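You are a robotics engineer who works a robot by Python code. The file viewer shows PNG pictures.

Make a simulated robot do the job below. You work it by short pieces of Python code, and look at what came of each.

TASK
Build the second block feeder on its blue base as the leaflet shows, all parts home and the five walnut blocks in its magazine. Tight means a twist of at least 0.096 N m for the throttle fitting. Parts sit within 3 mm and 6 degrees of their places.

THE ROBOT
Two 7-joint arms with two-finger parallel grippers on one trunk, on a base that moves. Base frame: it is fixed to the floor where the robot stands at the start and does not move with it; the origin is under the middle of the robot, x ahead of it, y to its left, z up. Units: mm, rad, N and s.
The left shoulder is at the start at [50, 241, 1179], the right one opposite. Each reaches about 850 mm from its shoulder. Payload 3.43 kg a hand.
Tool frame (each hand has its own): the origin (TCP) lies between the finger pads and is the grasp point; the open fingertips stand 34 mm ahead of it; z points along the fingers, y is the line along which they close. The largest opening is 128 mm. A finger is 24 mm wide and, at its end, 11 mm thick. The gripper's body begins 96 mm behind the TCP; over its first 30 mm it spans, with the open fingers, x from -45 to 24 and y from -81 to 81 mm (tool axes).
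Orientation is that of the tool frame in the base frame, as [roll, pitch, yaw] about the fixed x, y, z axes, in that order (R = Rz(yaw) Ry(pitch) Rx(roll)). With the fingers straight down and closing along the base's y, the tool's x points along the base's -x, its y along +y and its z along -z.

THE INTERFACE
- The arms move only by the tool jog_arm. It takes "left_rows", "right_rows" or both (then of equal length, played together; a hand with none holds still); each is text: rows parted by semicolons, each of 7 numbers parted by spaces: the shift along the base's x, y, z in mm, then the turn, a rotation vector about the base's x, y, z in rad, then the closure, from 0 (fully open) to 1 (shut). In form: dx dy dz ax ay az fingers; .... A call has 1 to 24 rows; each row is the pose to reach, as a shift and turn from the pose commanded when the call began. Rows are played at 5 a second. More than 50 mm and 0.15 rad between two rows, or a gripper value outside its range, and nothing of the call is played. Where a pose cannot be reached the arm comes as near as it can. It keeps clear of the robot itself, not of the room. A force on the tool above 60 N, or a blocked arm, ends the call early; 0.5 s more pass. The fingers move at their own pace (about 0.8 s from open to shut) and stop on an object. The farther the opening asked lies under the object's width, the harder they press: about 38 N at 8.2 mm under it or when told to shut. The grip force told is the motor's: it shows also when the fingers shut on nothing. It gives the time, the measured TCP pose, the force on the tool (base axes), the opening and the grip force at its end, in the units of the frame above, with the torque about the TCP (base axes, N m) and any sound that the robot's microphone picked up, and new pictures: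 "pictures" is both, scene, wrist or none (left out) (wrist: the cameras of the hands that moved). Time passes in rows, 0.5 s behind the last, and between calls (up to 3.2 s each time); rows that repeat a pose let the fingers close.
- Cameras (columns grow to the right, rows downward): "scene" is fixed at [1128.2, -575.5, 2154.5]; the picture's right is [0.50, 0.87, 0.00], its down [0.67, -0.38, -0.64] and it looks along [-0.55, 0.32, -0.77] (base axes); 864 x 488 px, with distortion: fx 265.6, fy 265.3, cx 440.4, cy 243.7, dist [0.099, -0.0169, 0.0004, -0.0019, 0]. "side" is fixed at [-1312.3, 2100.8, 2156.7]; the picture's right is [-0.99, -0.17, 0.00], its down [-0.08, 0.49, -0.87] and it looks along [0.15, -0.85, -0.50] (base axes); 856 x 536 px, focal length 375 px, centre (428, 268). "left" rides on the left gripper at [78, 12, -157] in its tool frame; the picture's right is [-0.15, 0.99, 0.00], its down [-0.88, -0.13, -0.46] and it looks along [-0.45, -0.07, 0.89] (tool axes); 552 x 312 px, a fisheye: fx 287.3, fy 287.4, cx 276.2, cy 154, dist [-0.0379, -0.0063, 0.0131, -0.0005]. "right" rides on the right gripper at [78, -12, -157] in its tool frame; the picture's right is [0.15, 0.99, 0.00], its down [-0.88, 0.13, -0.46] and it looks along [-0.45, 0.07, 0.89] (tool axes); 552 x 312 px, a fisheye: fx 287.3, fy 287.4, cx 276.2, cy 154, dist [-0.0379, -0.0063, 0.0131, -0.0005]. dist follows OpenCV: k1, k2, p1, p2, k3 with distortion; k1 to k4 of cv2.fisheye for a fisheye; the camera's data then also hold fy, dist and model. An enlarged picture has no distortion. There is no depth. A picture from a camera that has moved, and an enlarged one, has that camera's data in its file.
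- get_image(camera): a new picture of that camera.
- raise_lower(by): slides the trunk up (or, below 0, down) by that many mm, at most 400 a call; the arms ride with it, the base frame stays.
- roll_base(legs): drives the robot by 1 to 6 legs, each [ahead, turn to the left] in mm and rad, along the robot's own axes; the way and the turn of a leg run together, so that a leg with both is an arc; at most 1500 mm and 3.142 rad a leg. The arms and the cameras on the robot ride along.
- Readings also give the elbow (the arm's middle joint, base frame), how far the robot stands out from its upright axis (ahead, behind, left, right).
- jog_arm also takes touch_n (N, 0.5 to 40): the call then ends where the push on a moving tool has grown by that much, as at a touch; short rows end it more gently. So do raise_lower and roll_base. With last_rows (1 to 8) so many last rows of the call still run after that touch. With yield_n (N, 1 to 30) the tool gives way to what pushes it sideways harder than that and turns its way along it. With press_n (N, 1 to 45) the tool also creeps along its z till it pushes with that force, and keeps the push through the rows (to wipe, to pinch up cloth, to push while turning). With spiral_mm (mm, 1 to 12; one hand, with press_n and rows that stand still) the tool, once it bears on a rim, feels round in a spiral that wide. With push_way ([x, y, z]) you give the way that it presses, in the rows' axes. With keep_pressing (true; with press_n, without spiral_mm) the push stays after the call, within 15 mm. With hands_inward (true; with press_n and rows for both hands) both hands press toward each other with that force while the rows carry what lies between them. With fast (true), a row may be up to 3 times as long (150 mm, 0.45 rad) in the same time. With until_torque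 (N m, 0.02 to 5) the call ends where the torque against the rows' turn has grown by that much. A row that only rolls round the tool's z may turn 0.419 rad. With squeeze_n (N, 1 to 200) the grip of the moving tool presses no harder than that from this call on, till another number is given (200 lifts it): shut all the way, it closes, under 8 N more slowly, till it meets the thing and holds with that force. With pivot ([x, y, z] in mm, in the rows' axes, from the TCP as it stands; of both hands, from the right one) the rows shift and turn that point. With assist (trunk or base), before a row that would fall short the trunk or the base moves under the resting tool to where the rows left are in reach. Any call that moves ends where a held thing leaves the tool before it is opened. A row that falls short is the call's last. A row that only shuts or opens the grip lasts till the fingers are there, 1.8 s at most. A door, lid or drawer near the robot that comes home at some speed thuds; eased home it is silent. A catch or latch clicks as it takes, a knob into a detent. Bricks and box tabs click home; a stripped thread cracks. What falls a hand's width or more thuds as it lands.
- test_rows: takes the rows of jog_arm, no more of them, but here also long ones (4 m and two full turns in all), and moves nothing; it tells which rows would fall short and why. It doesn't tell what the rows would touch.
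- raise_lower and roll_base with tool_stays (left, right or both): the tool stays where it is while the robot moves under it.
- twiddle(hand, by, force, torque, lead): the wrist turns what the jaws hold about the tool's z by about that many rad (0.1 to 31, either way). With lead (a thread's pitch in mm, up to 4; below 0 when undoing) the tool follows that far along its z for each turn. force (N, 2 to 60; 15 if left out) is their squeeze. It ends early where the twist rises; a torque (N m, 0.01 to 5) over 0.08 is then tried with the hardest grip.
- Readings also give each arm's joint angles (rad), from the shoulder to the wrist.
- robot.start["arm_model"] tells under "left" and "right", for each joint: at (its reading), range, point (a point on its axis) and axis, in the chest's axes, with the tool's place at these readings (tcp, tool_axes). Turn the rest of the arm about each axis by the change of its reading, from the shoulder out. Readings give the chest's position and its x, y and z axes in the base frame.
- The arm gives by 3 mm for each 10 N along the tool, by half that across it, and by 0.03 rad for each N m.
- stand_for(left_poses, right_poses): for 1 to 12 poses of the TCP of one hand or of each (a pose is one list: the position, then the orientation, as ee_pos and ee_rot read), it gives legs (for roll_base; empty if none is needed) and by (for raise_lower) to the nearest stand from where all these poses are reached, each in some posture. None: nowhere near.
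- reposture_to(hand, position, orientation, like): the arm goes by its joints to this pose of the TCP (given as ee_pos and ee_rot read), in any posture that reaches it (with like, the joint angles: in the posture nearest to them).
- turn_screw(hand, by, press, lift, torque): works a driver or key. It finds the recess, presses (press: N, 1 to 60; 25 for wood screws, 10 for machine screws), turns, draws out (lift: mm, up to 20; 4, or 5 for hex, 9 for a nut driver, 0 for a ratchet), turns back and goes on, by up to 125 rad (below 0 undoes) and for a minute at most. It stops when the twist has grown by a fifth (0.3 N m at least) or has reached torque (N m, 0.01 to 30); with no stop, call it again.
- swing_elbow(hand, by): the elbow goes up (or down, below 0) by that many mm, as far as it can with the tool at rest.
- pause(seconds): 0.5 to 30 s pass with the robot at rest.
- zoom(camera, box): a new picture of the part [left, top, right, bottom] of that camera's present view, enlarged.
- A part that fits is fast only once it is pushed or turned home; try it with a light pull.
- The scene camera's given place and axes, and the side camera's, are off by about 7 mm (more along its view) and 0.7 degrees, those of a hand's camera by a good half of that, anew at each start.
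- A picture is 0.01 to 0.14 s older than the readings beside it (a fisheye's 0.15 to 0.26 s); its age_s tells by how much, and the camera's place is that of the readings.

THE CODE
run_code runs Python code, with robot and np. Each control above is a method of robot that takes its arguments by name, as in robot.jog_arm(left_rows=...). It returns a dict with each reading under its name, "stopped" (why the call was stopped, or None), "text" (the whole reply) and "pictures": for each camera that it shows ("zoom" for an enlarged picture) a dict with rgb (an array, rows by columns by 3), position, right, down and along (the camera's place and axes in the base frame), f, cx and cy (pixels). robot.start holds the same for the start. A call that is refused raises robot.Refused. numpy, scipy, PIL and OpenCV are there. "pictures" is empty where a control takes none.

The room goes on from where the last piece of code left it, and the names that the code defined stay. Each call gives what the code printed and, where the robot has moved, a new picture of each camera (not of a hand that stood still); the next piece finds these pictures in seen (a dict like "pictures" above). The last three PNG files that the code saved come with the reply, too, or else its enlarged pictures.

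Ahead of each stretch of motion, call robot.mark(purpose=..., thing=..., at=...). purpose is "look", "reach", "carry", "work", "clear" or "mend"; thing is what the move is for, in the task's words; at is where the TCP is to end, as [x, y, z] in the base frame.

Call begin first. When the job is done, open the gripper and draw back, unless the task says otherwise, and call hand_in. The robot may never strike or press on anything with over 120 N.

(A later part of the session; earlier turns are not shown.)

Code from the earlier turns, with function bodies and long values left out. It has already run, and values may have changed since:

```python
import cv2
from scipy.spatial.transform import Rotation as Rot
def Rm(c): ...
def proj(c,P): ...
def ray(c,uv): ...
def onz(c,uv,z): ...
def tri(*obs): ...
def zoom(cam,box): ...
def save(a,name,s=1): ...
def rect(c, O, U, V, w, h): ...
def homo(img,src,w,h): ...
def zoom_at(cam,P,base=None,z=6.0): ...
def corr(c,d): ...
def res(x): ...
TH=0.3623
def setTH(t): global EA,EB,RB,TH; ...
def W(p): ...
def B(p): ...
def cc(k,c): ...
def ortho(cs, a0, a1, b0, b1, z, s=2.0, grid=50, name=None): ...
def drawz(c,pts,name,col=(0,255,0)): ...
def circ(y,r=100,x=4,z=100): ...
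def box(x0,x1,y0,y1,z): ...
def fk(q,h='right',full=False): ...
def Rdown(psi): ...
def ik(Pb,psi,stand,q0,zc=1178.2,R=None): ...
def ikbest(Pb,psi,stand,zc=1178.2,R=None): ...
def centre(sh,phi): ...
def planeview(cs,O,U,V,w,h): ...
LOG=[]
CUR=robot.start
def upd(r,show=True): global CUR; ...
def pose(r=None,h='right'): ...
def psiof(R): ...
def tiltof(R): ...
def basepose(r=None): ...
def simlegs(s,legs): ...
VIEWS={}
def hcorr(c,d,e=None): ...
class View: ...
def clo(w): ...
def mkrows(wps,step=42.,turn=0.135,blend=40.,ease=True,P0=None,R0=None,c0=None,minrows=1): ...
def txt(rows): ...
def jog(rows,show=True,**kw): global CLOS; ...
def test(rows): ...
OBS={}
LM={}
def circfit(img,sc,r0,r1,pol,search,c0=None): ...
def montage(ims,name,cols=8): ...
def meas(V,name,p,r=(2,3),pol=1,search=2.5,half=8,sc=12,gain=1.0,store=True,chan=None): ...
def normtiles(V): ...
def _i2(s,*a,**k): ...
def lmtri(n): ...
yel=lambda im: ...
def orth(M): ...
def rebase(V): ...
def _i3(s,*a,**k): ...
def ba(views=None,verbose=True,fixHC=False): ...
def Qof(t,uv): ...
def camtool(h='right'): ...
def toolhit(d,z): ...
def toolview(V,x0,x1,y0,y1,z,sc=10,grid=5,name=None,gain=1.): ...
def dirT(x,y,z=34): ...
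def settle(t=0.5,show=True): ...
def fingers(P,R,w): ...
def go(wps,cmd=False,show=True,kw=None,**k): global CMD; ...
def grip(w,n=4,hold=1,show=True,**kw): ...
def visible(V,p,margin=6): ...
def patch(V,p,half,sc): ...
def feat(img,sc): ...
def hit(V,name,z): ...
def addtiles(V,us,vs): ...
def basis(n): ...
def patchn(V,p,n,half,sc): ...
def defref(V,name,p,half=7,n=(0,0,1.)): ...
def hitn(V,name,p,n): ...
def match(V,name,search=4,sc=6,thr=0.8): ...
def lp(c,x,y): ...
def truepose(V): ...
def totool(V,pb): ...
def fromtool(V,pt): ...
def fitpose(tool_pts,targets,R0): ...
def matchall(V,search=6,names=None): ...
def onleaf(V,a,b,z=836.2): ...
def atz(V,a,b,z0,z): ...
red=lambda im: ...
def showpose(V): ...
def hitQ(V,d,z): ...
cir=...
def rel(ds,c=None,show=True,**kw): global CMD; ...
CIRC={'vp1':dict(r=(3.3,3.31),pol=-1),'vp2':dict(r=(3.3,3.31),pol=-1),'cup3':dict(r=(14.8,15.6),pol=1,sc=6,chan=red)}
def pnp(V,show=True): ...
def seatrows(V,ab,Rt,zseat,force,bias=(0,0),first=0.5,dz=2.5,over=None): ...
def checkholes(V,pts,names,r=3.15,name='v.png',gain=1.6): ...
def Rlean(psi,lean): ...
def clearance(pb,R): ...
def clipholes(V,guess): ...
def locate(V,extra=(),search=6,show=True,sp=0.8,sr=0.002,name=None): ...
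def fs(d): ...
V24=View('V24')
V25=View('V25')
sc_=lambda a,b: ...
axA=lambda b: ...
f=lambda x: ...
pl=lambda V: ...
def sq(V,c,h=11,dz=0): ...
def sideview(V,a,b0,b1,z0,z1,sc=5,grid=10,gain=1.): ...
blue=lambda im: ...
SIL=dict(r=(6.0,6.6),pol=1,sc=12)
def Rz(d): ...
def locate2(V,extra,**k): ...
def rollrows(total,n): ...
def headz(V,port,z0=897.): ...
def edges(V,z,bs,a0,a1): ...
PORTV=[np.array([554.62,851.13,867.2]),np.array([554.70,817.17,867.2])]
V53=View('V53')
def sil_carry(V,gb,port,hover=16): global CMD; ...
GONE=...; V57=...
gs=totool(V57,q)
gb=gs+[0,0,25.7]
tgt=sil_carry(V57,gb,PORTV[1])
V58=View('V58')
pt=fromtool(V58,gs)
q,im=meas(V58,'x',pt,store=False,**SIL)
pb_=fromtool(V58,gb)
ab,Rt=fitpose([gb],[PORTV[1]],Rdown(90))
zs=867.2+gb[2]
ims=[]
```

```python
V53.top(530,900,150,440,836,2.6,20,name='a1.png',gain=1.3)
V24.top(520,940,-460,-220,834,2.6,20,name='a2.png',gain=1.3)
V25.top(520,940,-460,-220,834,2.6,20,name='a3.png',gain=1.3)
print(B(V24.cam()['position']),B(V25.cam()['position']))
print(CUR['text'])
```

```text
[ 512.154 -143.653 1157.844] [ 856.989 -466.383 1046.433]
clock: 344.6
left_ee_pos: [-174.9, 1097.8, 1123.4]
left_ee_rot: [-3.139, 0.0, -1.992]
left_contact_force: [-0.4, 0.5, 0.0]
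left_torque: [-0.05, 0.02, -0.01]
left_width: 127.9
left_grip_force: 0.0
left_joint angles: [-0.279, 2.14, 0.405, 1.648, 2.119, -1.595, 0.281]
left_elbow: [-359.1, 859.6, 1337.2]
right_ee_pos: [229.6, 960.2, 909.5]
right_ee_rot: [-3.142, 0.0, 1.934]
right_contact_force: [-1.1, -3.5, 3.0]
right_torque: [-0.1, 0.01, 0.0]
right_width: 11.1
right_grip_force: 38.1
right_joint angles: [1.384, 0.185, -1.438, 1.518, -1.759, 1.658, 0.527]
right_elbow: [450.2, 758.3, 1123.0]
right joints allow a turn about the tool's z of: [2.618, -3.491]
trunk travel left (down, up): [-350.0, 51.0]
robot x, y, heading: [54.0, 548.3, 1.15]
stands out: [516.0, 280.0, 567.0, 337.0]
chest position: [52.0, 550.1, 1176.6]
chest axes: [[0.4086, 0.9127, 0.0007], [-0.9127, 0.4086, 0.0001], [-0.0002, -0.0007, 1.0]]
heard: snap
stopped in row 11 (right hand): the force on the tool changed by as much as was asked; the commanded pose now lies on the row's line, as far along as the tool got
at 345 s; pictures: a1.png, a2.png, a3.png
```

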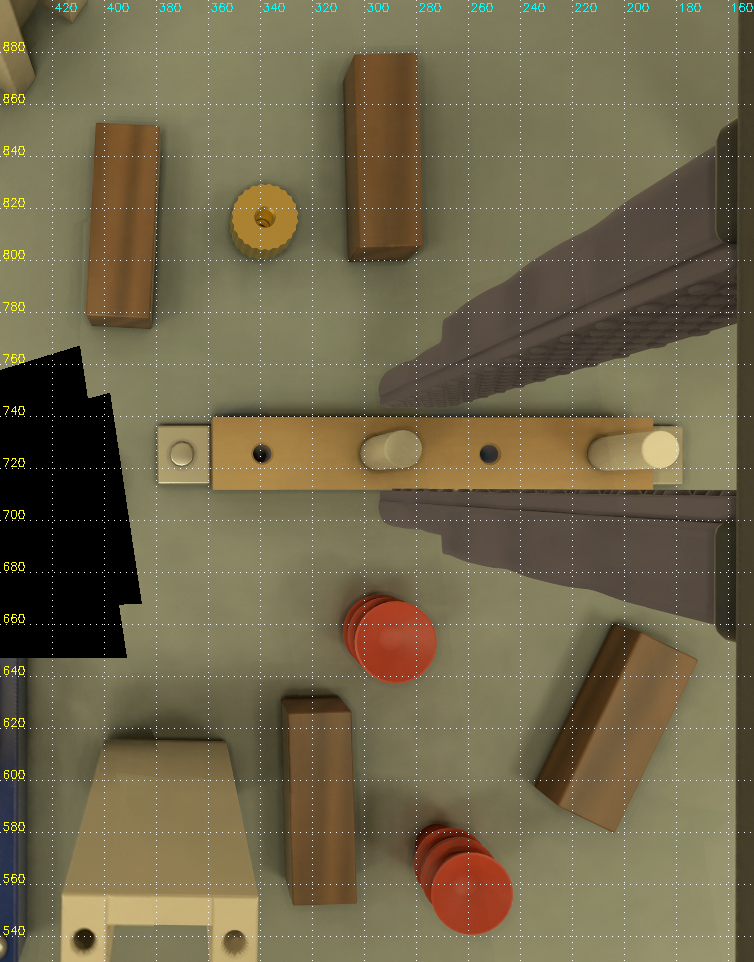

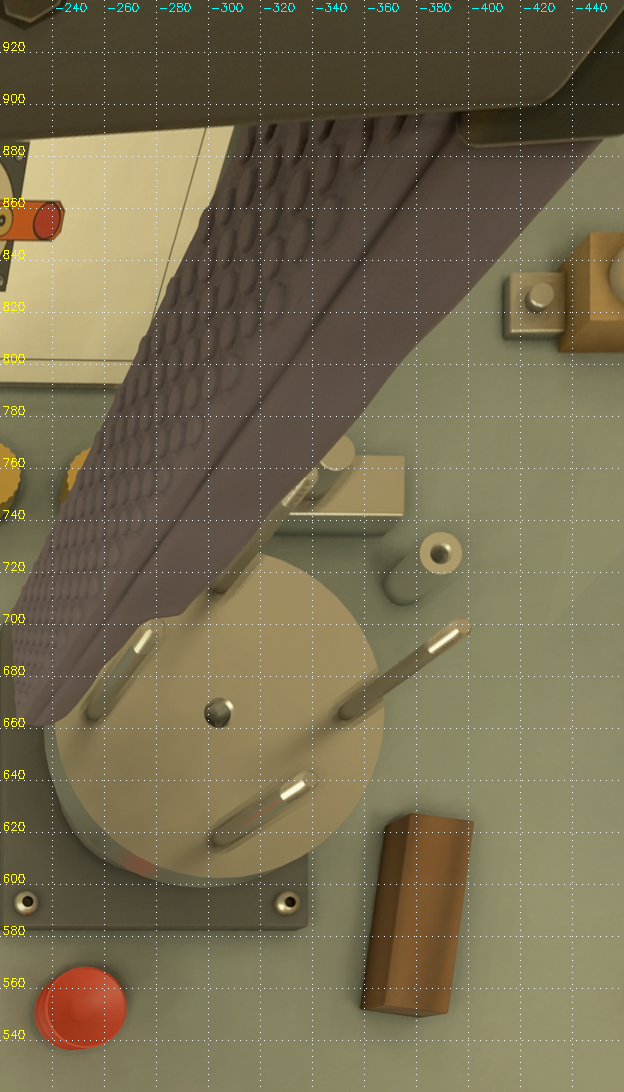

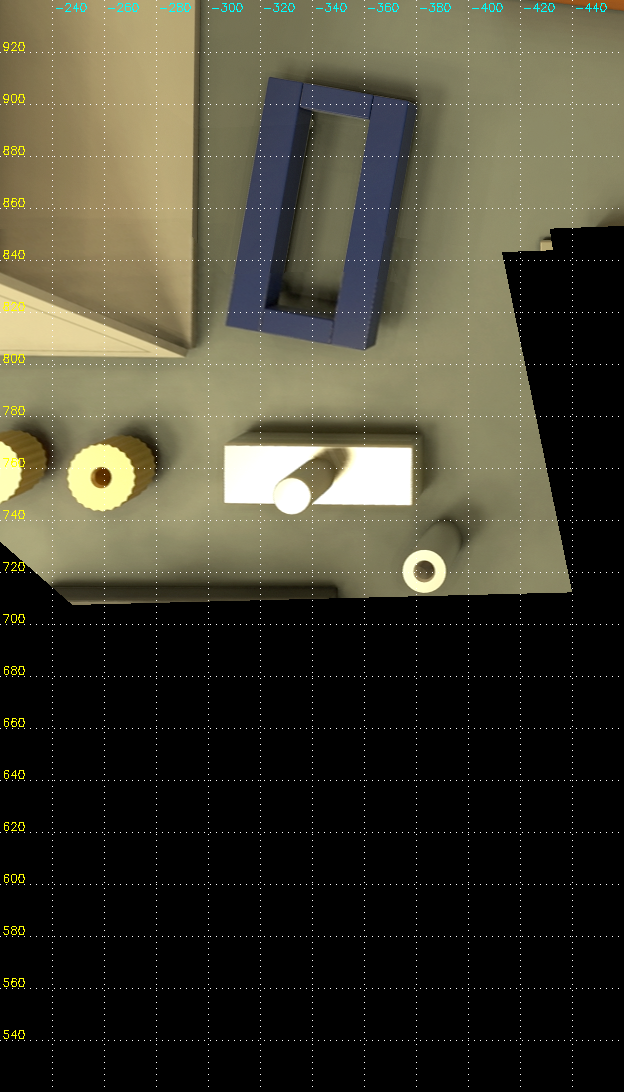

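```python
from scipy.optimize import least_squares
AM=robot.start['arm_model']['right'];Q0=np.array(AM['at']);RG=np.array(AM['range']);PT=np.array(AM['point']);AX=np.array(AM['axis']);AX/=np.linalg.norm(AX,axis=1)[:,None]
T0=np.array(AM['tcp']);RA0=np.array(AM['tool_axes']).T
def fk(q,allp=False):
    R=np.eye(3);t=np.zeros(3);pts=[]
    for i in range(7):
        pts.append(R@PT[i]+t)
        Ri=Rot.from_rotvec(AX[i]*(q[i]-Q0[i])).as_matrix();t=t+R@(PT[i]-Ri@PT[i]);R=R@Ri
    return (R@T0+t,R@RA0,np.array(pts)) if allp else (R@T0+t,R@RA0)
def tochest(stand,pb,R,zc=1178.):
    Rc=Rot.from_euler('z',np.radians(stand[2])+TH).as_matrix();return Rc.T@(W(pb)-W((stand[0],stand[1],zc))),Rc.T@R
def ik(stand,pb,R,q0=None,zc=1178.):
    P,Rr=tochest(stand,pb,R,zc);best=None
    for g in ([q0] if q0 is not None else [np.array([1.4,1.0,-1.5,1.5,-1.7,1.55,s]) for s in(-2,0,2)]):
        def f(q):
            p,r=fk(q);m=np.minimum(q-RG[:,0],RG[:,1]-q)
            return np.r_[(p-P),200*Rot.from_matrix(r@Rr.T).as_rotvec(),0.3*(q[0]-1.45),3*np.maximum(0,0.35-m)]
        s=least_squares(f,np.clip(g,RG[:,0]+.01,RG[:,1]-.01),bounds=(RG[:,0],RG[:,1]))
        if best is None or s.cost<best.cost: best=s
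    q=best.x;m=np.minimum(q-RG[:,0],RG[:,1]-q);m[3]=min(q[3]-0.55,RG[3,1]-q[3])
    return q,np.linalg.norm(best.fun[:6]),m
print(fk(CUR['right_joint angles'])[0],tochest(basepose(),B(pose()[0]),pose()[1],1176.6)[0])
print(B(Rlean(0,20)[:,2]))
POSES={'w2':((899,432,923),Rlean(56,28)),'wl':((621.4,617.3,980),Rlean(90,28)),'w1':((596.5,377,923),Rdown(179)),'wr':((621.4,549.4,980),Rdown(90)),
'A':((816,392,857),Rdown(0)),'B':((843,290,857),Rdown(0)),'C':((589,317,857),Rdown(180)),'D':((616,198,857),Rdown(155)),'E':((589,-387,857),Rdown(-9)),'E2':((589,-387,985),Rdown(-9)),'mag':((621.5,583,1000),Rdown(90)),'mag0':((621.5,583,883),Rdown(90)),
'fol':((757,-342,860),Rdown(90)),'fr':((858,-343,858),Rlean(-10,22)),'frp':((621.5,583,1000),Rlean(90,22))}
for st in [(265,240,30),(265,210,40),(265,260,35)]:
    print(st,'shoulder',np.round(np.array(st[:2])+Rot.from_euler('z',st[2],degrees=True).apply([50,-241,0])[:2]))
    for n,(p,R) in POSES.items():
        q,e,m=ik(st,p,R);print('  ',n,np.round(q,2),'err %.1f'%e,'margin %.2f j%d'%(m.min(),m.argmin()+1))
```

```text
[ 448.602    5.514 -268.39 ] [ 447.698    7.975 -267.1  ]
[-0.342  0.    -0.94 ]
(265, 240, 30) shoulder [429.  56.]
   w2 [ 1.54 -0.14 -1.71  0.13 -1.55  1.75 -0.21] err 65.5 margin -0.42 j4
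   wl [ 1.64 -0.4  -1.57  0.66 -1.52  1.81  0.01] err 75.7 margin 0.00 j2
   w1 [ 1.45  0.41 -1.51  2.   -1.67  1.63 -1.02] err 0.0 margin 0.38 j6
   wr [ 1.64 -0.1  -1.53  1.17 -1.52  1.63  0.22] err 0.0 margin 0.30 j2
   A [ 1.45  0.42 -1.65  1.24 -1.63  1.41  1.35] err 0.0 margin 0.59 j6
   B [ 1.45  0.72 -1.66  1.45 -1.64  1.4   1.26] err 0.0 margin 0.61 j6
   C [ 1.45  0.57 -1.76  2.18 -1.8   1.42 -0.98] err 0.0 margin 0.33 j4
   D [ 1.45  1.05 -1.82  2.43 -1.88  1.39 -0.76] err 0.0 margin 0.08 j4
   E [ 0.75  2.24 -1.95  1.47 -0.66  0.74 -0.63] err 0.0 margin 0.32 j2
   E2 [ 1.55  2.48 -1.44  1.5  -1.56  1.69 -0.3 ] err 0.0 margin 0.08 j2
   mag [ 1.7  -0.24 -1.56  0.92 -1.46  1.63  0.12] err 0.0 margin 0.16 j2
   mag0 [ 1.43 -0.24 -1.57  0.92 -1.69  1.52  0.12] err 0.0 margin 0.16 j2
   fol [ 1.45  1.97 -1.81  1.22 -1.4   1.26 -1.83] err 0.0 margin 0.59 j2
   fr [ 1.2   1.24 -1.64  0.13 -1.34  1.6  -0.44] err 37.9 margin -0.42 j4
   frp [ 1.68 -0.4  -1.57  0.64 -1.48  1.87 -0.  ] err 38.1 margin 0.00 j2
(265, 210, 40) shoulder [458.  58.]
   w2 [ 1.54  0.01 -1.85  0.13 -1.39  1.8  -0.18] err 50.7 margin -0.42 j4
   wl [ 1.63 -0.4  -1.57  0.44 -1.56  1.88 -0.05] err 58.9 margin -0.11 j4
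   w1 [ 1.45  0.54 -1.51  2.06  1.48 -1.62  2.23] err 0.0 margin 0.39 j6
   wr [ 1.6   0.06 -1.49  1.24 -1.57  1.66  0.31] err 0.0 margin 0.35 j6
   A [ 1.45  0.62 -1.65  1.37 -1.64  1.4   1.46] err 0.0 margin 0.60 j6
   B [ 1.45  0.93 -1.67  1.58 -1.65  1.38  1.37] err 0.0 margin 0.63 j6
   C [ 1.45  0.69 -1.77  2.24 -1.82  1.42 -0.86] err 0.0 margin 0.28 j4
   D [ 1.45  1.17 -1.85  2.51 -1.92  1.38 -0.63] err 0.0 margin 0.00 j4
   E [ 0.54  2.24 -2.26  1.51  0.05  0.62 -1.16] err 0.0 margin 0.30 j3
   E2 [-0.16  2.25 -2.21  1.54  0.74  1.04 -1.63] err 0.0 margin 0.32 j2
   mag [ 1.67 -0.07 -1.52  1.01 -1.51  1.66  0.21] err 0.0 margin 0.33 j2
   mag0 [ 1.45 -0.07 -1.57  1.01 -1.68  1.51  0.21] err 0.0 margin 0.33 j2
   fol [ 1.35  2.22 -1.86  1.33 -1.31  1.16 -1.84] err 0.0 margin 0.34 j2
   fr [ 0.9   1.41 -1.82  0.13 -0.85  1.61 -0.48] err 23.9 margin -0.42 j4
   frp [ 1.66 -0.4  -1.57  0.41 -1.53  1.94 -0.07] err 21.5 margin -0.14 j4
(265, 260, 35) shoulder [444.  91.]
   w2 [ 1.54 -0.03 -1.93  0.13 -1.34  1.81 -0.24] err 42.9 margin -0.42 j4
   wl [ 1.62 -0.4  -1.57  0.54 -1.55  1.93 -0.02] err 43.7 margin -0.01 j4
   w1 [ 1.45  0.58 -1.51  2.15 -1.66  1.62 -0.94] err 0.0 margin 0.36 j4
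   wr [ 1.6   0.09 -1.49  1.4  -1.55  1.66  0.35] err 0.0 margin 0.35 j6
   A [ 1.45  0.63 -1.66  1.44 -1.65  1.4   1.42] err 0.0 margin 0.60 j6
   B [ 1.45  0.93 -1.67  1.6  -1.65  1.38  1.29] err 0.0 margin 0.63 j6
   C [ 1.45  0.74 -1.79  2.32 -1.84  1.42 -0.92] err 0.0 margin 0.20 j4
   D [ 1.78  1.2  -2.22  2.51 -1.88  1.25 -0.75] err 4.9 margin 0.00 j4
   E [ 0.77  2.23 -2.16  1.32 -0.39  0.76 -0.88] err 0.0 margin 0.33 j2
   E2 [ 0.    2.25 -2.1   1.35  0.47  1.03 -1.41] err 0.0 margin 0.31 j2
   mag [ 1.66 -0.02 -1.51  1.2  -1.5   1.66  0.27] err 0.0 margin 0.35 j6
   mag0 [ 1.45 -0.02 -1.6   1.2  -1.68  1.51  0.27] err 0.0 margin 0.38 j2
   fol [ 1.45  2.06 -1.86  1.1  -1.33  1.24 -1.97] err 0.0 margin 0.50 j2
   fr [ 1.05  1.36 -1.78  0.13 -1.07  1.55 -0.5 ] err 44.8 margin -0.42 j4
   frp [ 1.66 -0.4  -1.58  0.52 -1.51  1.98 -0.04] err 5.9 margin -0.03 j4
at 345 s; pictures: none, as the robot has not moved
```

```python
POSES.update({'w2':((899,432,923),Rlean(56,-28)),'wl':((621.4,617.3,980),Rlean(90,-28)),'fr':((858,-343,858),Rlean(-10,-22)),'frp':((621.5,583,1000),Rlean(90,-22))})
for st in [(255,215,35),(250,200,40),(260,225,30)]:
    print(st,'shoulder',np.round(np.array(st[:2])+Rot.from_euler('z',st[2],degrees=True).apply([50,-241,0])[:2]))
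    for n,(p,R) in POSES.items():
        q,e,m=ik(st,p,R,q0=np.array([1.4,1.0,-1.5,1.5,-1.7,1.55,0]));print('  ',n,np.round(q,2),'err %.1f'%e,'margin %.2f j%d'%(m.min(),m.argmin()+1))
def plist(p,R): return [*map(float,W(p)),*map(float,Rot.from_matrix(R).as_euler('xyz'))]
r=robot.stand_for(right_poses=[plist(*POSES[k]) for k in ['w2','wl','w1','wr','A','C','D','E','mag','fol','fr','frp']]);print(r['text'])
print(basepose())
try: print(simlegs(basepose(),r['legs']))
except Exception as e: print(e)
print([ (round(e['clock']),np.round(basepose(e),1).tolist()) for i,e in enumerate(LOG) if i==0 or np.abs(np.array(e['robot x, y, heading'])-LOG[i-1]['robot x, y, heading']).max()>3])
```

```text
(255, 215, 35) shoulder [434.  46.]
   w2 [ 1.45  0.64 -1.53  1.35 -1.84  1.07  0.39] err 0.0 margin 0.80 j4
   wl [ 1.45  0.09 -1.37  1.37 -1.87  1.26  0.31] err 0.0 margin 0.49 j2
   w1 [ 1.45  0.46 -1.51  1.98 -1.67  1.62 -1.  ] err 0.0 margin 0.38 j6
   wr [ 1.6  -0.05 -1.49  1.12 -1.58  1.66  0.21] err 0.0 margin 0.35 j2
   A [ 1.45  0.48 -1.65  1.23 -1.63  1.41  1.37] err 0.0 margin 0.60 j6
   B [ 1.45  0.78 -1.66  1.45 -1.64  1.39  1.29] err 0.0 margin 0.62 j6
   C [ 1.45  0.61 -1.75  2.16 -1.79  1.42 -0.96] err 0.0 margin 0.35 j4
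   D [ 1.45  1.08 -1.81  2.42 -1.88  1.39 -0.72] err 0.0 margin 0.09 j4
   E [ 0.56  2.24 -2.05  1.53 -0.27  0.62 -0.88] err 0.0 margin 0.32 j2
   E2 [ 1.79  2.57 -1.36  1.56 -1.77  1.9  -0.29] err 0.0 margin 0.00 j2
   mag [ 1.69 -0.2  -1.55  0.86 -1.48  1.64  0.1 ] err 0.0 margin 0.20 j2
   mag0 [ 1.44 -0.2  -1.57  0.86 -1.68  1.51  0.1 ] err 0.0 margin 0.20 j2
   fol [ 1.45  2.09 -1.83  1.29 -1.41  1.24 -1.79] err 0.0 margin 0.48 j2
   fr [ 1.45  2.03 -1.88  1.28 -1.38  0.8  -0.01] err 0.0 margin 0.53 j2
   frp [ 1.45  0.11 -1.28  1.43 -1.85  1.46  0.31] err 0.0 margin 0.51 j2
(250, 200, 40) shoulder [443.  48.]
   w2 [ 1.45  0.74 -1.53  1.4  -1.85  1.06  0.43] err 0.0 margin 0.85 j4
   wl [ 1.45  0.17 -1.37  1.4  -1.88  1.26  0.35] err 0.0 margin 0.57 j2
   w1 [ 1.45  0.54 -1.5   2.   -1.66  1.62 -0.97] err 0.0 margin 0.39 j6
   wr [ 1.6   0.03 -1.49  1.15 -1.57  1.66  0.24] err 0.0 margin 0.35 j6
   A [ 1.45  0.58 -1.65  1.27 -1.63  1.4   1.4 ] err 0.0 margin 0.60 j6
   B [ 1.45  0.88 -1.66  1.49 -1.63  1.38  1.32] err 0.0 margin 0.63 j6
   C [ 1.45  0.69 -1.75  2.18 -1.8   1.41 -0.93] err 0.0 margin 0.33 j4
   D [ 1.45  1.16 -1.82  2.45 -1.89  1.38 -0.68] err 0.0 margin 0.06 j4
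   E [ 0.5   2.24 -2.2   1.54  0.02  0.6  -1.11] err 0.0 margin 0.33 j2
   E2 [-0.24  2.26 -2.14  1.57  0.78  1.05 -1.62] err 0.0 margin 0.31 j2
   mag [ 1.67 -0.11 -1.53  0.89 -1.51  1.65  0.13] err 0.0 margin 0.29 j2
   mag0 [ 1.45 -0.11 -1.57  0.89 -1.67  1.5   0.13] err 0.0 margin 0.29 j2
   fol [ 1.45  2.2  -1.84  1.32 -1.4   1.23 -1.79] err 0.0 margin 0.37 j2
   fr [ 1.45  2.14 -1.9   1.31 -1.38  0.79 -0.01] err 0.0 margin 0.42 j2
   frp [ 1.45  0.19 -1.28  1.45 -1.86  1.46  0.34] err 0.0 margin 0.54 j6
(260, 225, 30) shoulder [424.  41.]
   w2 [ 1.45  0.53 -1.52  1.29 -1.83  1.07  0.35] err 0.0 margin 0.74 j4
   wl [ 1.45 -0.01 -1.38  1.32 -1.87  1.26  0.27] err 0.0 margin 0.39 j2
   w1 [ 1.45  0.37 -1.51  1.94 -1.67  1.63 -1.04] err 0.0 margin 0.38 j6
   wr [ 1.65 -0.15 -1.55  1.06 -1.51  1.61  0.17] err 0.0 margin 0.25 j2
   A [ 1.45  0.36 -1.65  1.15 -1.63  1.41  1.32] err 0.0 margin 0.59 j6
   B [ 1.45  0.67 -1.65  1.39 -1.64  1.4   1.25] err 0.0 margin 0.61 j6
   C [ 1.45  0.53 -1.75  2.12 -1.79  1.42 -1.  ] err 0.0 margin 0.39 j4
   D [ 1.45  0.99 -1.8   2.39 -1.86  1.4  -0.75] err 0.0 margin 0.13 j4
   E [ 0.69  2.25 -1.92  1.54 -0.66  0.7  -0.59] err 0.0 margin 0.32 j2
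   E2 [ 1.55  2.49 -1.44  1.56 -1.56  1.69 -0.24] err 0.0 margin 0.07 j2
   mag [ 1.7  -0.31 -1.56  0.78 -1.47  1.64  0.05] err 0.0 margin 0.09 j2
   mag0 [ 1.44 -0.31 -1.57  0.78 -1.69  1.51  0.04] err 0.0 margin 0.09 j2
   fol [ 1.45  1.97 -1.8   1.27 -1.42  1.26 -1.78] err 0.0 margin 0.59 j2
   fr [ 1.45  1.92 -1.86  1.26 -1.4   0.81  0.  ] err 0.0 margin 0.65 j2
   frp [ 1.45  0.01 -1.28  1.38 -1.85  1.46  0.27] err 0.0 margin 0.41 j2
legs: [[0.0, 0.785], [-212.1, 0.0], [0.0, -1.047]]
by: 0.0
(np.float64(244.82624268612878), np.float64(493.5676254498392), np.float64(45.13188552245494))
[245.23  281.468  30.12 ]
[(8, [232.9, 441.1, 41.8]), (55, [235.8, 439.2, 62.0]), (81, [211.1, -465.2, 90.8]), (100, [244.8, 493.5, 45.1])]
at 345 s; pictures: scene, side
```

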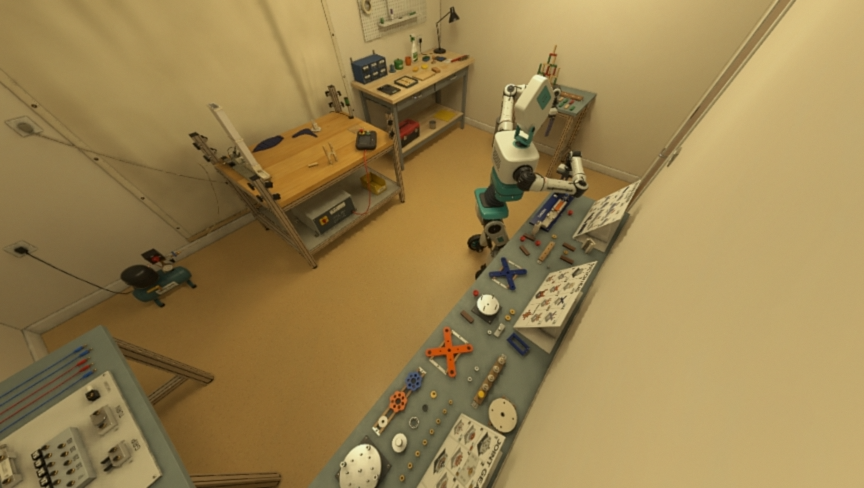

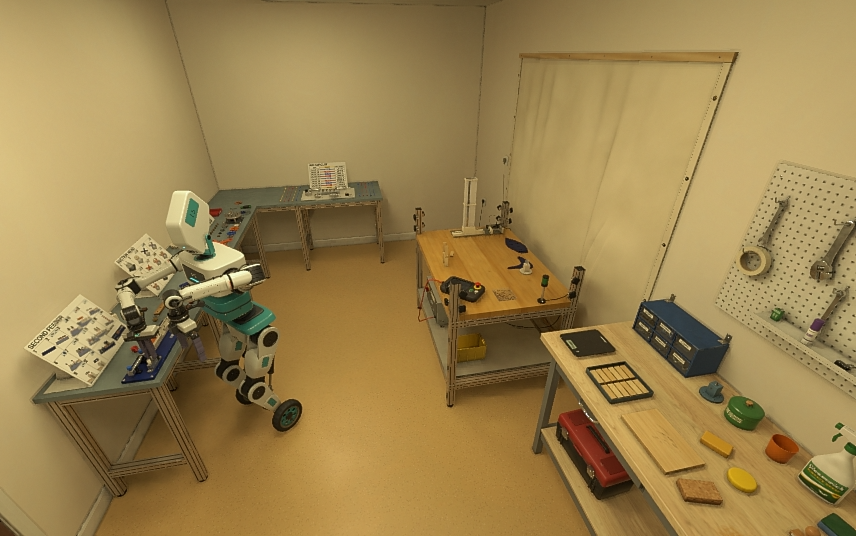

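```python
CMD=pose();p=B(CMD[0])
robot.mark(purpose='clear',thing='silencer',at=list(map(float,W((p[0],p[1],990)))))
grip(26,n=1,hold=0,show=False)
r=go([((p[0],p[1],945),90,26),((p[0],p[1],990),90,66)],cmd=True,blend=0)
s0=basepose();legs=[[0,float(np.radians(90.3-s0[2]))],[-221.,0],[0,float(np.radians(30-90.3))]];print(legs,simlegs(s0,legs))
robot.mark(purpose='reach',thing='magazine wall',at=list(map(float,W((596.5,377,908.5)))))
r=upd(robot.roll_base(legs=legs));print(basepose(),r['stands out'])
```

```text
t=346.9 stop=None TCP(b)=[557.37 818.48 987.8 ] psi=90.05 tilt=[0.02 0.17] F(b)=[-0.2  0.1 -0.1] T(b)=[ 0.03 -0.    0.02] w=66.2 g=0.0
   q [ 1.55  0.18 -1.38  1.51 -1.61  1.76  0.54] elbow [ 689.  554. 1168.] chest [ 243.3  495.4 1173.3]
   > right joints allow a turn about the tool's z of: [2.443, -3.491]
[[0, 0.7883323145508797], [-221.0, 0], [0, -1.0524335389525807]] [245.983 272.571  30.   ]
t=353.3 stop=None TCP(b)=[626.98 523.04 989.3 ] psi=77.05 tilt=[0.02 0.23] F(b)=[-0.9  0.1 -0.6] T(b)=[-0.02 -0.02 -0.01] w=66.2 g=0.0
   q [ 1.54  0.18 -1.38  1.51 -1.61  1.76  0.54] elbow [ 699.  235. 1169.] chest [ 246.5  279.1 1172.3]
(np.float64(247.56160200534754), np.float64(277.04220474964814), np.float64(32.18303935249835)) [517.0, 280.0, 566.0, 336.0]
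at 353 s; pictures: scene, right, left, side
```

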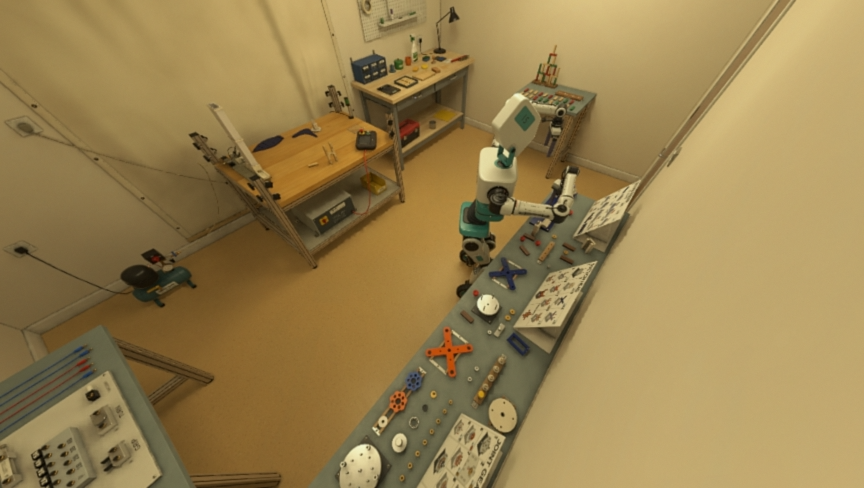

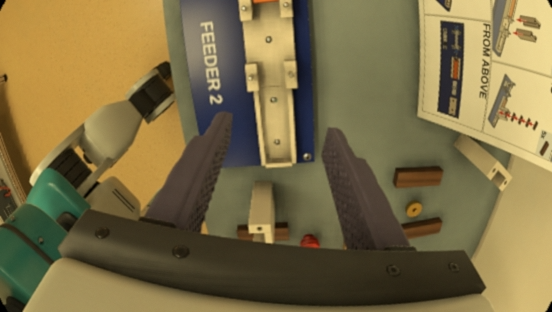

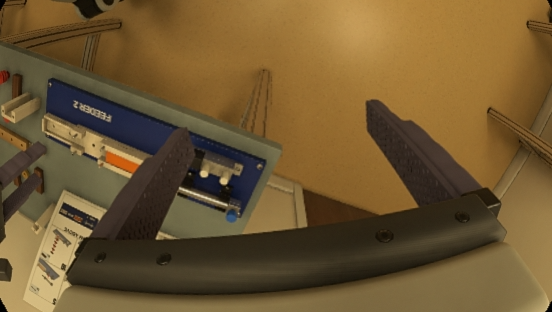

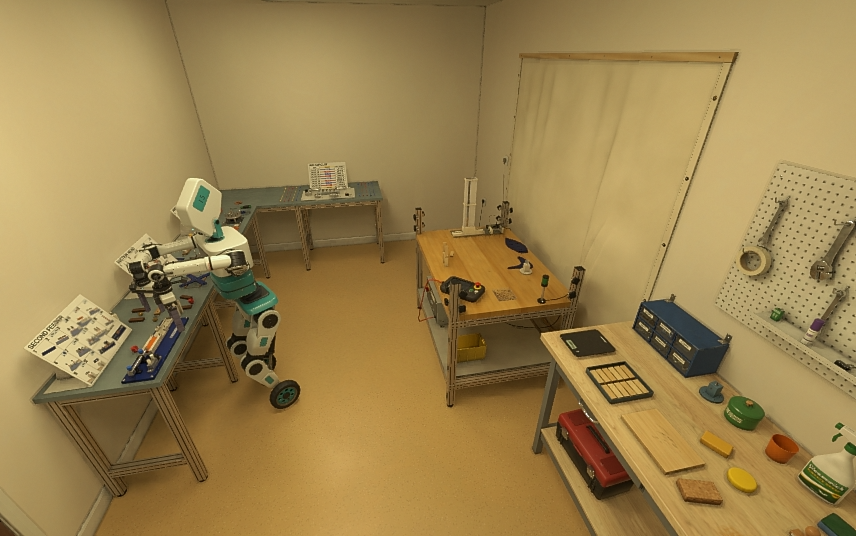

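```python
V59=View('V59')
locate(V59,['nut2','m1','m2','m3','m4'],name='lm.png');showpose(V59)
V59.top(520,680,425,650,862.8,6,10,name='a.png',gain=1.1)
V59.top(560,640,335,420,909.5,8,10,name='a2.png',gain=1.1)
for n in('m1','m2','m3','m4'): print(n,lmtri(n),[v for (v,m) in OBS if m==n])
```

```text
res {'tF': 0.08, 'tE': 0.07, 'tD': 0.08, 'tR': 0.04, 't2': 0.02, 'fa': 0.03, 'fb': 0.06, 'fc': 0.07, 'fe': 0.08, 'tFb': 0.12, 'fg': 0.04, 'nut2': 0.05, 'm1': 0.09, 'm2': 0.34, 'm3': 0.37, 'm4': 0.12}
V59 true [626.564 522.181 988.114] psi 76.93 tilt [-0.068  0.243] read [626.978 523.036 989.3  ]
V59 true [626.564 522.181 988.114] psi 76.93 tilt [-0.068  0.243] read [626.978 523.036 989.3  ]
m1 [640.594 617.192 875.407] ['V29', 'V30', 'V31', 'V18', 'V46', 'V48', 'V59']
m2 [601.948 617.271 875.358] ['V29', 'V30', 'V31', 'V46', 'V59']
m3 [640.723 549.37  875.726] ['V13', 'V29', 'V30', 'V31', 'V18', 'V59']
m4 [602.118 549.165 875.451] ['V13', 'V29', 'V30', 'V31', 'V59']
at 353 s; pictures: a.png, a2.png
```

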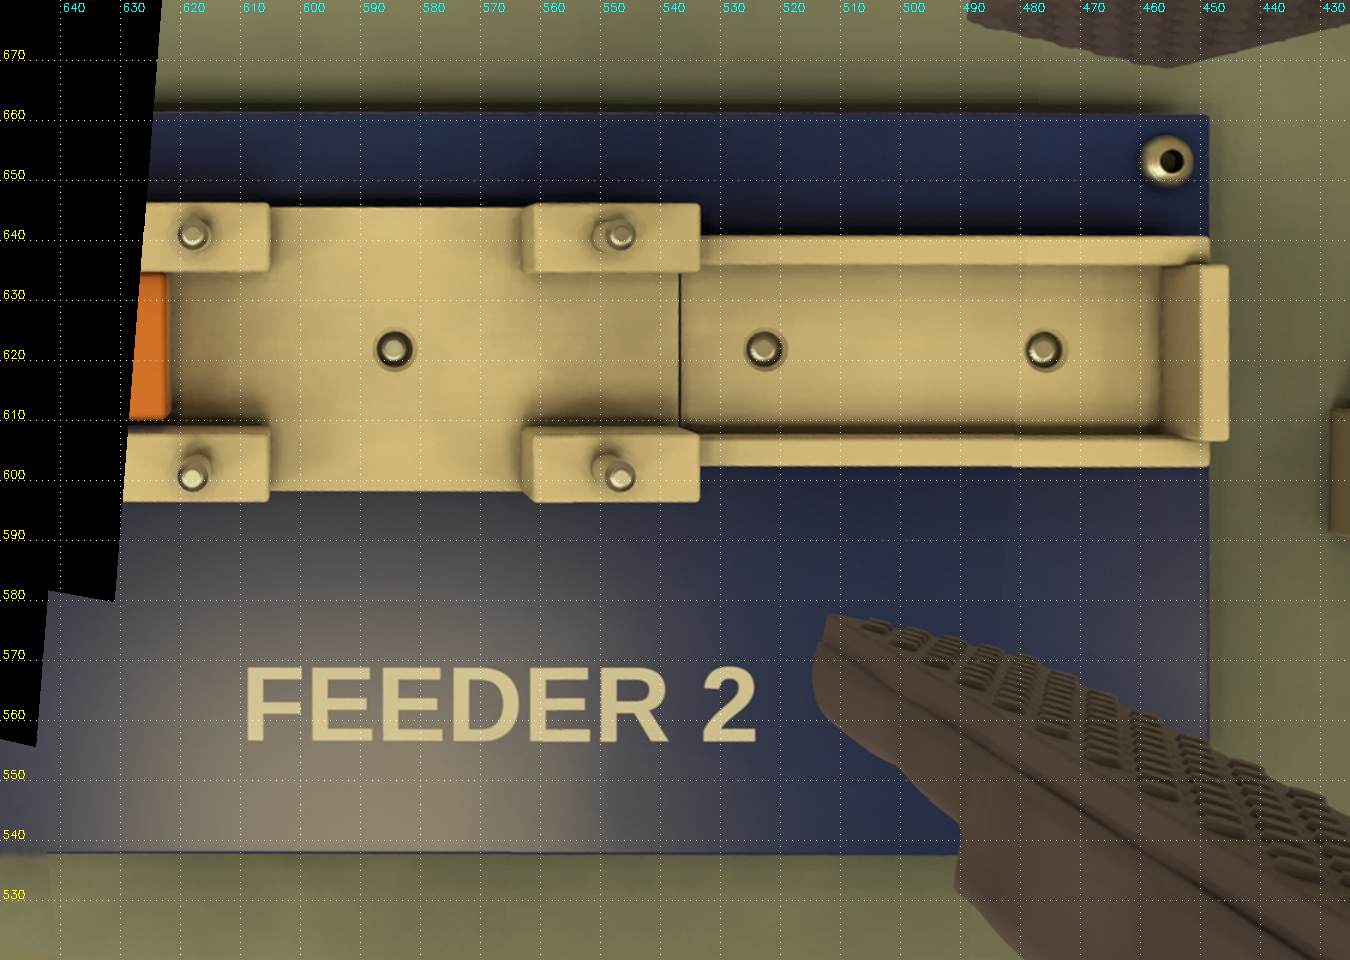

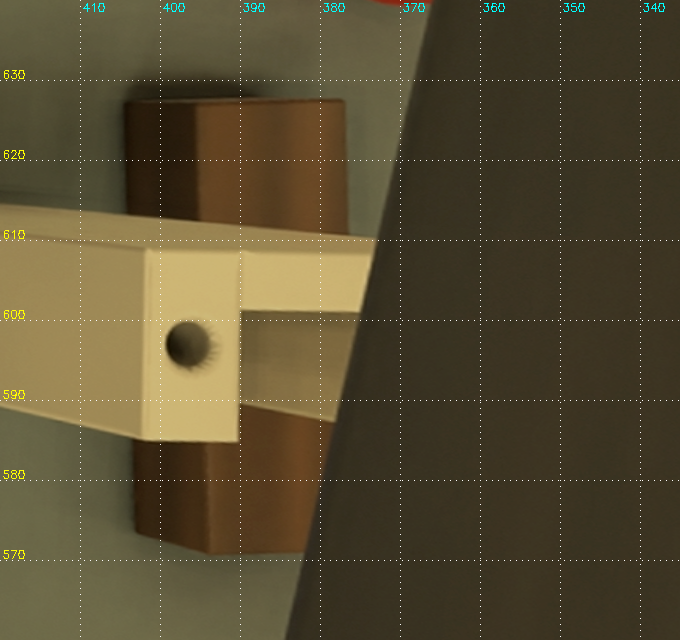

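```python
NEW={'m1t':((640.5,617.2,876.6),(1.3,1.8),1),'m2t':((602.1,617.2,876.6),(1.3,1.8),1),'m3t':((640.5,549.3,876.6),(1.3,1.8),1),'m4t':((602.1,549.3,876.6),(1.3,1.8),1),
'P1t':((621.1,467.2,842.7),(1.7,2.2),1),'P2t':((621.1,517.2,842.7),(1.7,2.2),1),'P3t':((621.2,583.1,842.7),(1.7,2.2),1),'scC':((655.2,442.5,839),(2.0,2.4),-1)}
ims=[]
for k in ['V59','V29','V30','V31','V46']:
    for n,(p,rr,pol) in NEW.items():
        q,im=meas(VIEWS[k],n,p,r=rr,pol=pol,search=1.5,half=5,sc=20,store=False);ims.append(im)
montage(ims,'lm.png',8)
```

```text
at 353 s; pictures: lm.png
```

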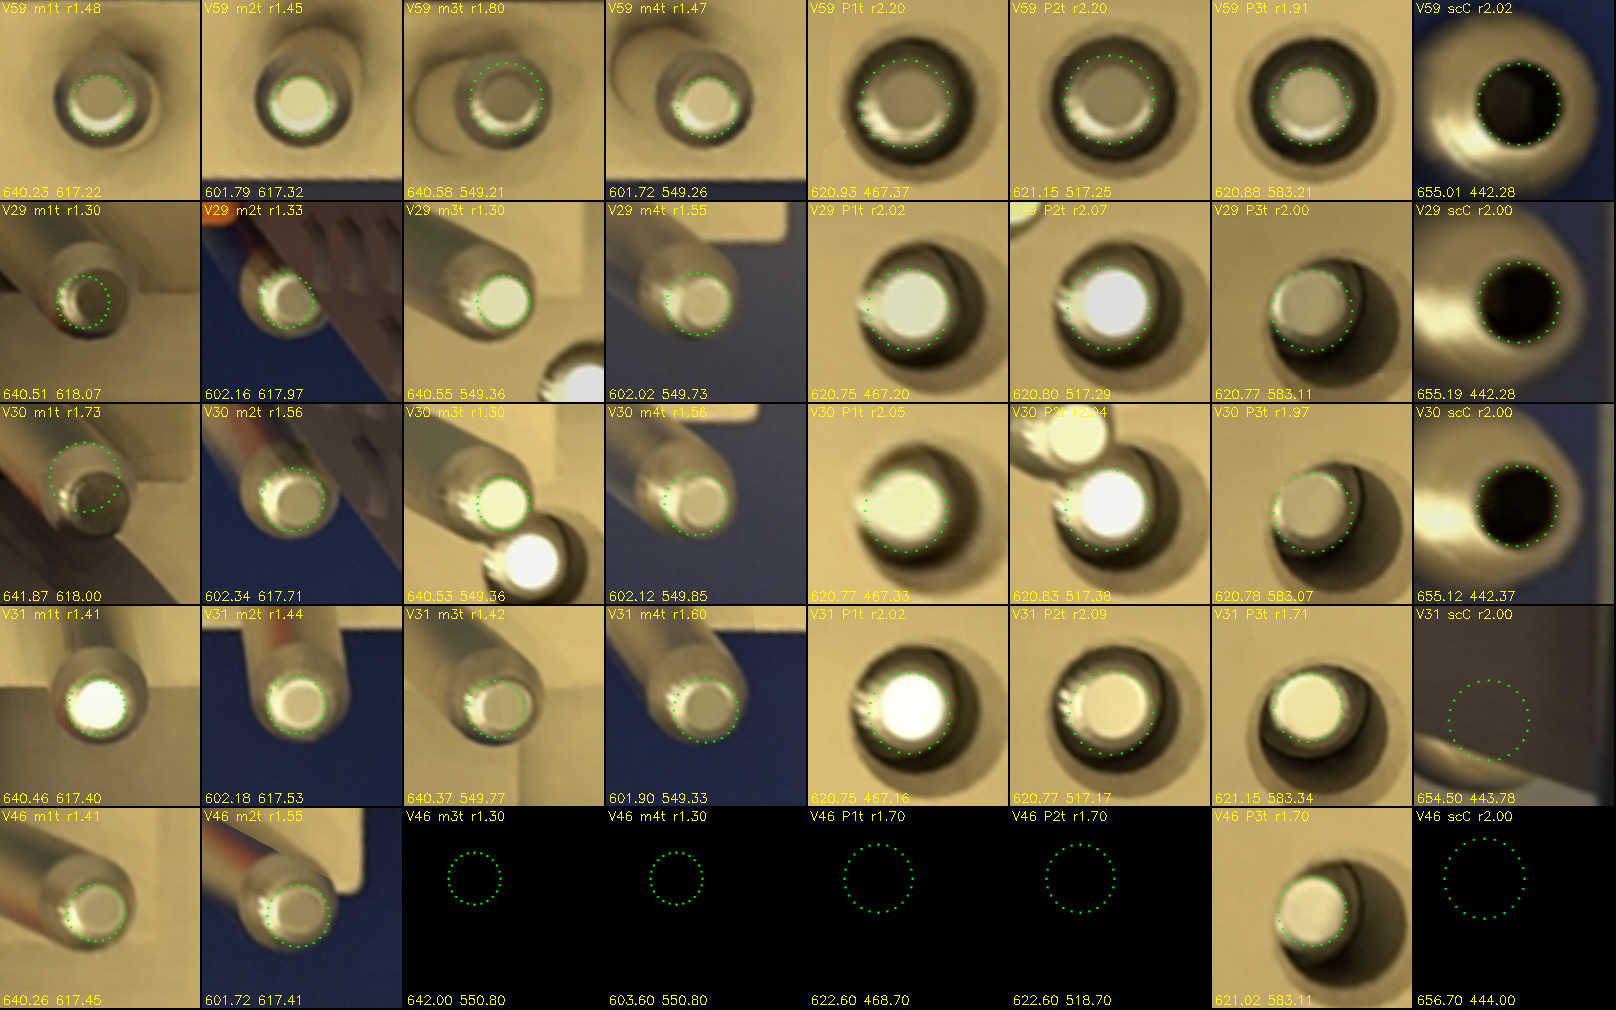

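```python
MP={'m1':(640.35,617.3),'m2':(601.95,617.35),'m3':(640.3,549.3),'m4':(601.9,549.35)}
for n in MP: LM[n]=np.array([*MP[n],875.5])
LM['scC']=np.array([655.1,442.3,839.]);CIRC['scC']=CIRC['scA']
LM['scD']=np.array([537.1,442.4,839.]);CIRC['scD']=CIRC['scA']
GONE|={'vh2','port1','port2','k1a','k2a','k2b','ppin','gH1','gH2','tH1','tH2'}
CMD=truepose(V59)
wps=[((600,400,985),165,64),((596.55,377.55,953.5),179,64)]
rows=mkrows(wps,P0=CMD[0],R0=CMD[1],blend=30);test(rows)
r=go(wps,cmd=True,blend=30)
settle()
V60=View('V60')
locate(V60,['scC','nut','m3','m4'],name='lm.png');showpose(V60)
V60.top(560,630,335,420,909.5,10,10,name='a.png',gain=1.1)
```

```text
15 every row is in reach
t=356.7 stop=None TCP(b)=[594.8  377.49 953.8 ] psi=179.27 tilt=[0.18 0.32] F(b)=[-0.1  0.1 -0.6] T(b)=[-0.03 -0.01  0.01] w=64.5 g=0.0
   q [ 1.48  0.59 -1.41  2.14 -1.58  1.7  -1.03] elbow [ 729.  111. 1153.] chest [ 248.4  278.5 1174.4]
   > right joints allow a turn about the tool's z of: [4.014, -1.92]
t=357.2 stop=None TCP(b)=[594.78 377.71 954.  ] psi=179.16 tilt=[0.29 0.43] F(b)=[-0.6 -1.   0.2] T(b)=[0.02 0.02 0.  ] w=64.5 g=0.0
   q [ 1.48  0.59 -1.41  2.14 -1.58  1.7  -1.03] elbow [ 732.  109. 1151.] chest [ 248.4  278.6 1174.4]
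  dropped scC 1.13
  res {'tF': 0.03, 'tE': 0.06, 'tD': 0.05, 'tR': 0.04, 't2': 0.08, 'sc': 0.05, 'sf': 0.1, 'tFb': 0.04, 'nut': 0.05, 'm3': 0.13, 'm4': 0.22}
V60 true [594.346 378.837 954.467] psi 179.15 tilt [0.344 0.346] read [594.782 377.713 954.   ]
V60 true [594.346 378.837 954.467] psi 179.15 tilt [0.344 0.346] read [594.782 377.713 954.   ]
at 357 s; pictures: scene, right, side, a.png
```

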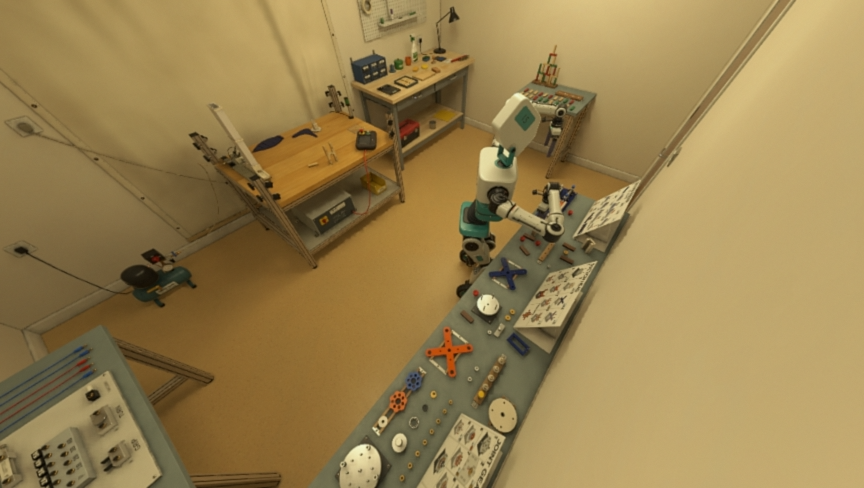

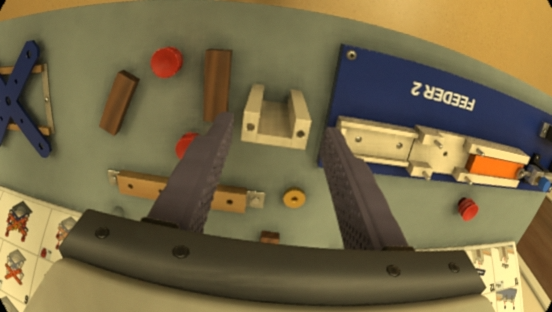

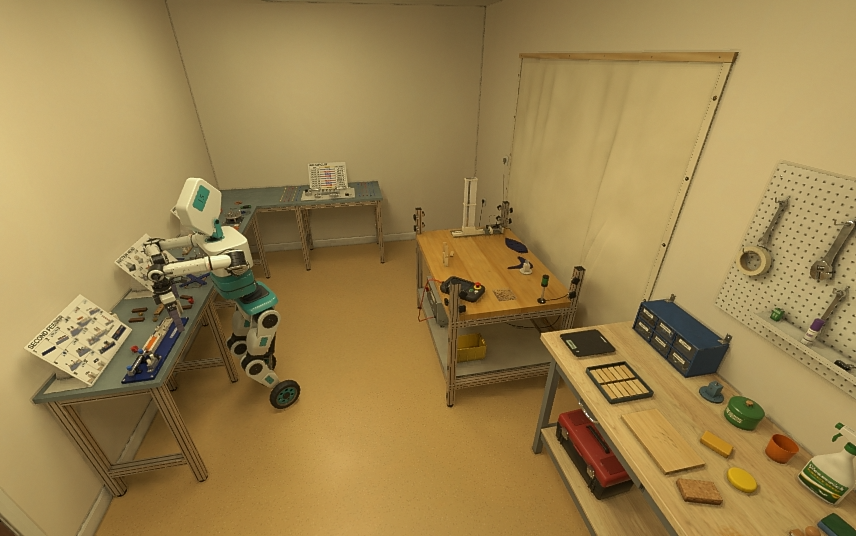

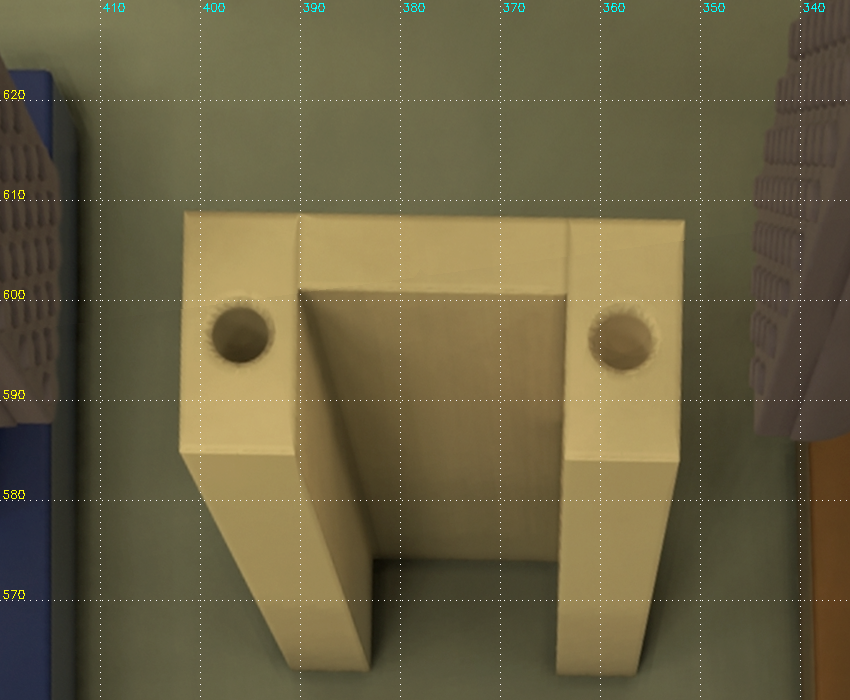

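```python
def edgefit(V,segs,p0,R0,free='xy z',search=1.5,name=None,sc=10,prior=None,extra=None,iters=3,gain=1.2,show=True):
    """segs(extra)-> list of (A,B) in the object's frame; pose in bench axes. free: indices into [tx,ty,tz,rx,ry,rz]+extra"""
    C=B(V.cam()['position']);ex=np.array(extra if extra is not None else [],float);x=np.r_[np.zeros(6),ex];idx=list(free)
    def P(x,pts): return np.array(p0)+x[:3]+pts@(Rot.from_rotvec(x[3:6]/50).as_matrix()@R0).T
    for it in range(iters):
        obs=[];S=segs(x[6:])
        for k,(A,Bp) in enumerate(S):
            A,Bp=P(x,np.array([A,Bp],float));L=np.linalg.norm(Bp-A);e=(Bp-A)/L;m=max(2,int(L/3))
            for t in np.linspace(min(.25,1.5/L),max(.75,1-1.5/L),m):
                X=A+t*L*e;n=np.cross(X-C,e);n/=np.linalg.norm(n);s=np.arange(-1,1.001,0.025)*(search if it==0 else max(0.7,search/2))
                G=X+s[:,None,None]*n+np.linspace(-.8,.8,7)[None,:,None]*e
                I=V.sample(W(G.reshape(-1,3))).reshape(len(s),7,3).astype(float)
                if (I.sum(2)==0).any(): continue
                I=I.mean(1);from scipy.ndimage import gaussian_filter1d as gf
                g=np.linalg.norm(gf(I,0.13/(s[1]-s[0]),axis=0,order=1,mode='nearest'),axis=1)/(s[1]-s[0]);j=g.argmax()
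                if 2<j<len(s)-3 and g[j]>12: obs.append((k,X+s[j]*n))
        def f(y):
            z=x.copy();z[idx]=y;S=segs(z[6:]);SP=[P(z,np.array(q,float)) for q in S];out=[]
            for k,X in obs:
                A,Bp=SP[k];n=np.cross(A-C,Bp-A);out.append((X-C)@n/np.linalg.norm(n))
            return np.r_[out,(y-np.r_[np.zeros(6),ex][idx])*(0.02 if prior is None else np.array(prior))]
        s=least_squares(f,x[idx],loss='cauchy',f_scale=0.1);x[idx]=s.x
    res=np.abs(s.fun[:len(obs)]);p=np.array(p0)+x[:3];R=Rot.from_rotvec(x[3:6]/50).as_matrix()@R0
    if show: print(V.name,'fit',np.round(p,2),'rpy',np.round(Rot.from_matrix(R).as_euler('xyz',degrees=True),2),'extra',np.round(x[6:],2),'n',len(obs),'med %.2f'%np.median(res),'in %.2f'%(res<.2).mean())
    if name is not None:
        L=[P(x,np.array(q,float)) for q in segs(x[6:])];al=np.concatenate(L);z=p[2];q=C+(al-C)*((z-C[2])/(al[:,2]-C[2]))[:,None]
        im=V.top(q[:,0].min()-6,q[:,0].max()+6,q[:,1].min()-6,q[:,1].max()+6,z,sc,0,gain=gain,lines=L)
        if name: save(im,name)
        else: return p,R,x[6:],im
    return p,R,x[6:]
def RZ(d): return Rot.from_euler('z',d,degrees=True).as_matrix()
def wallsegs(e,sides=True):
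    H,w,d,c,t=e[0],e[1]/2,e[2]/2,e[3]/2,e[4]
    S=[((-d,-w,0),(-d,w,0)),((-d+t,-c,0),(-d+t,c,0))]
    for s in(-1,1):
        S+=[((d,s*c,0),(d,s*w,0)),((d,s*c,-H),(d,s*w,-H)),((d,s*c,-3),(d,s*c,-H)),((d,s*w,-40),(d,s*w,-H)),((-d+t,s*c,0),(d,s*c,0))]
        if sides: S+=[((-d,s*w,0),(d,s*w,0))]
    return S+[((-d+t,-c,-H),(-d+t,c,-H))]
pw,Rw,WE=edgefit(V60,wallsegs,(596.33,376.85,909.5),RZ(178.92),[0,1,5,6,7,8,9,10],extra=[89.4,50,24,26.8,7.6],name='a.png')
_=edgefit(V60,wallsegs,pw,Rw,[0,1,2,3,4,5],extra=WE)
```

```text
V60 fit [596.4  376.94 909.5 ] rpy [  0.     0.   178.84] extra [87.85 49.89 24.08 26.81  7.64] n 156 med 0.03 in 0.99
V60 fit [596.35 376.92 909.6 ] rpy [ -0.02   0.04 178.84] extra [87.85 49.89 24.08 26.81  7.64] n 156 med 0.03 in 0.99
at 357 s; pictures: a.png
```

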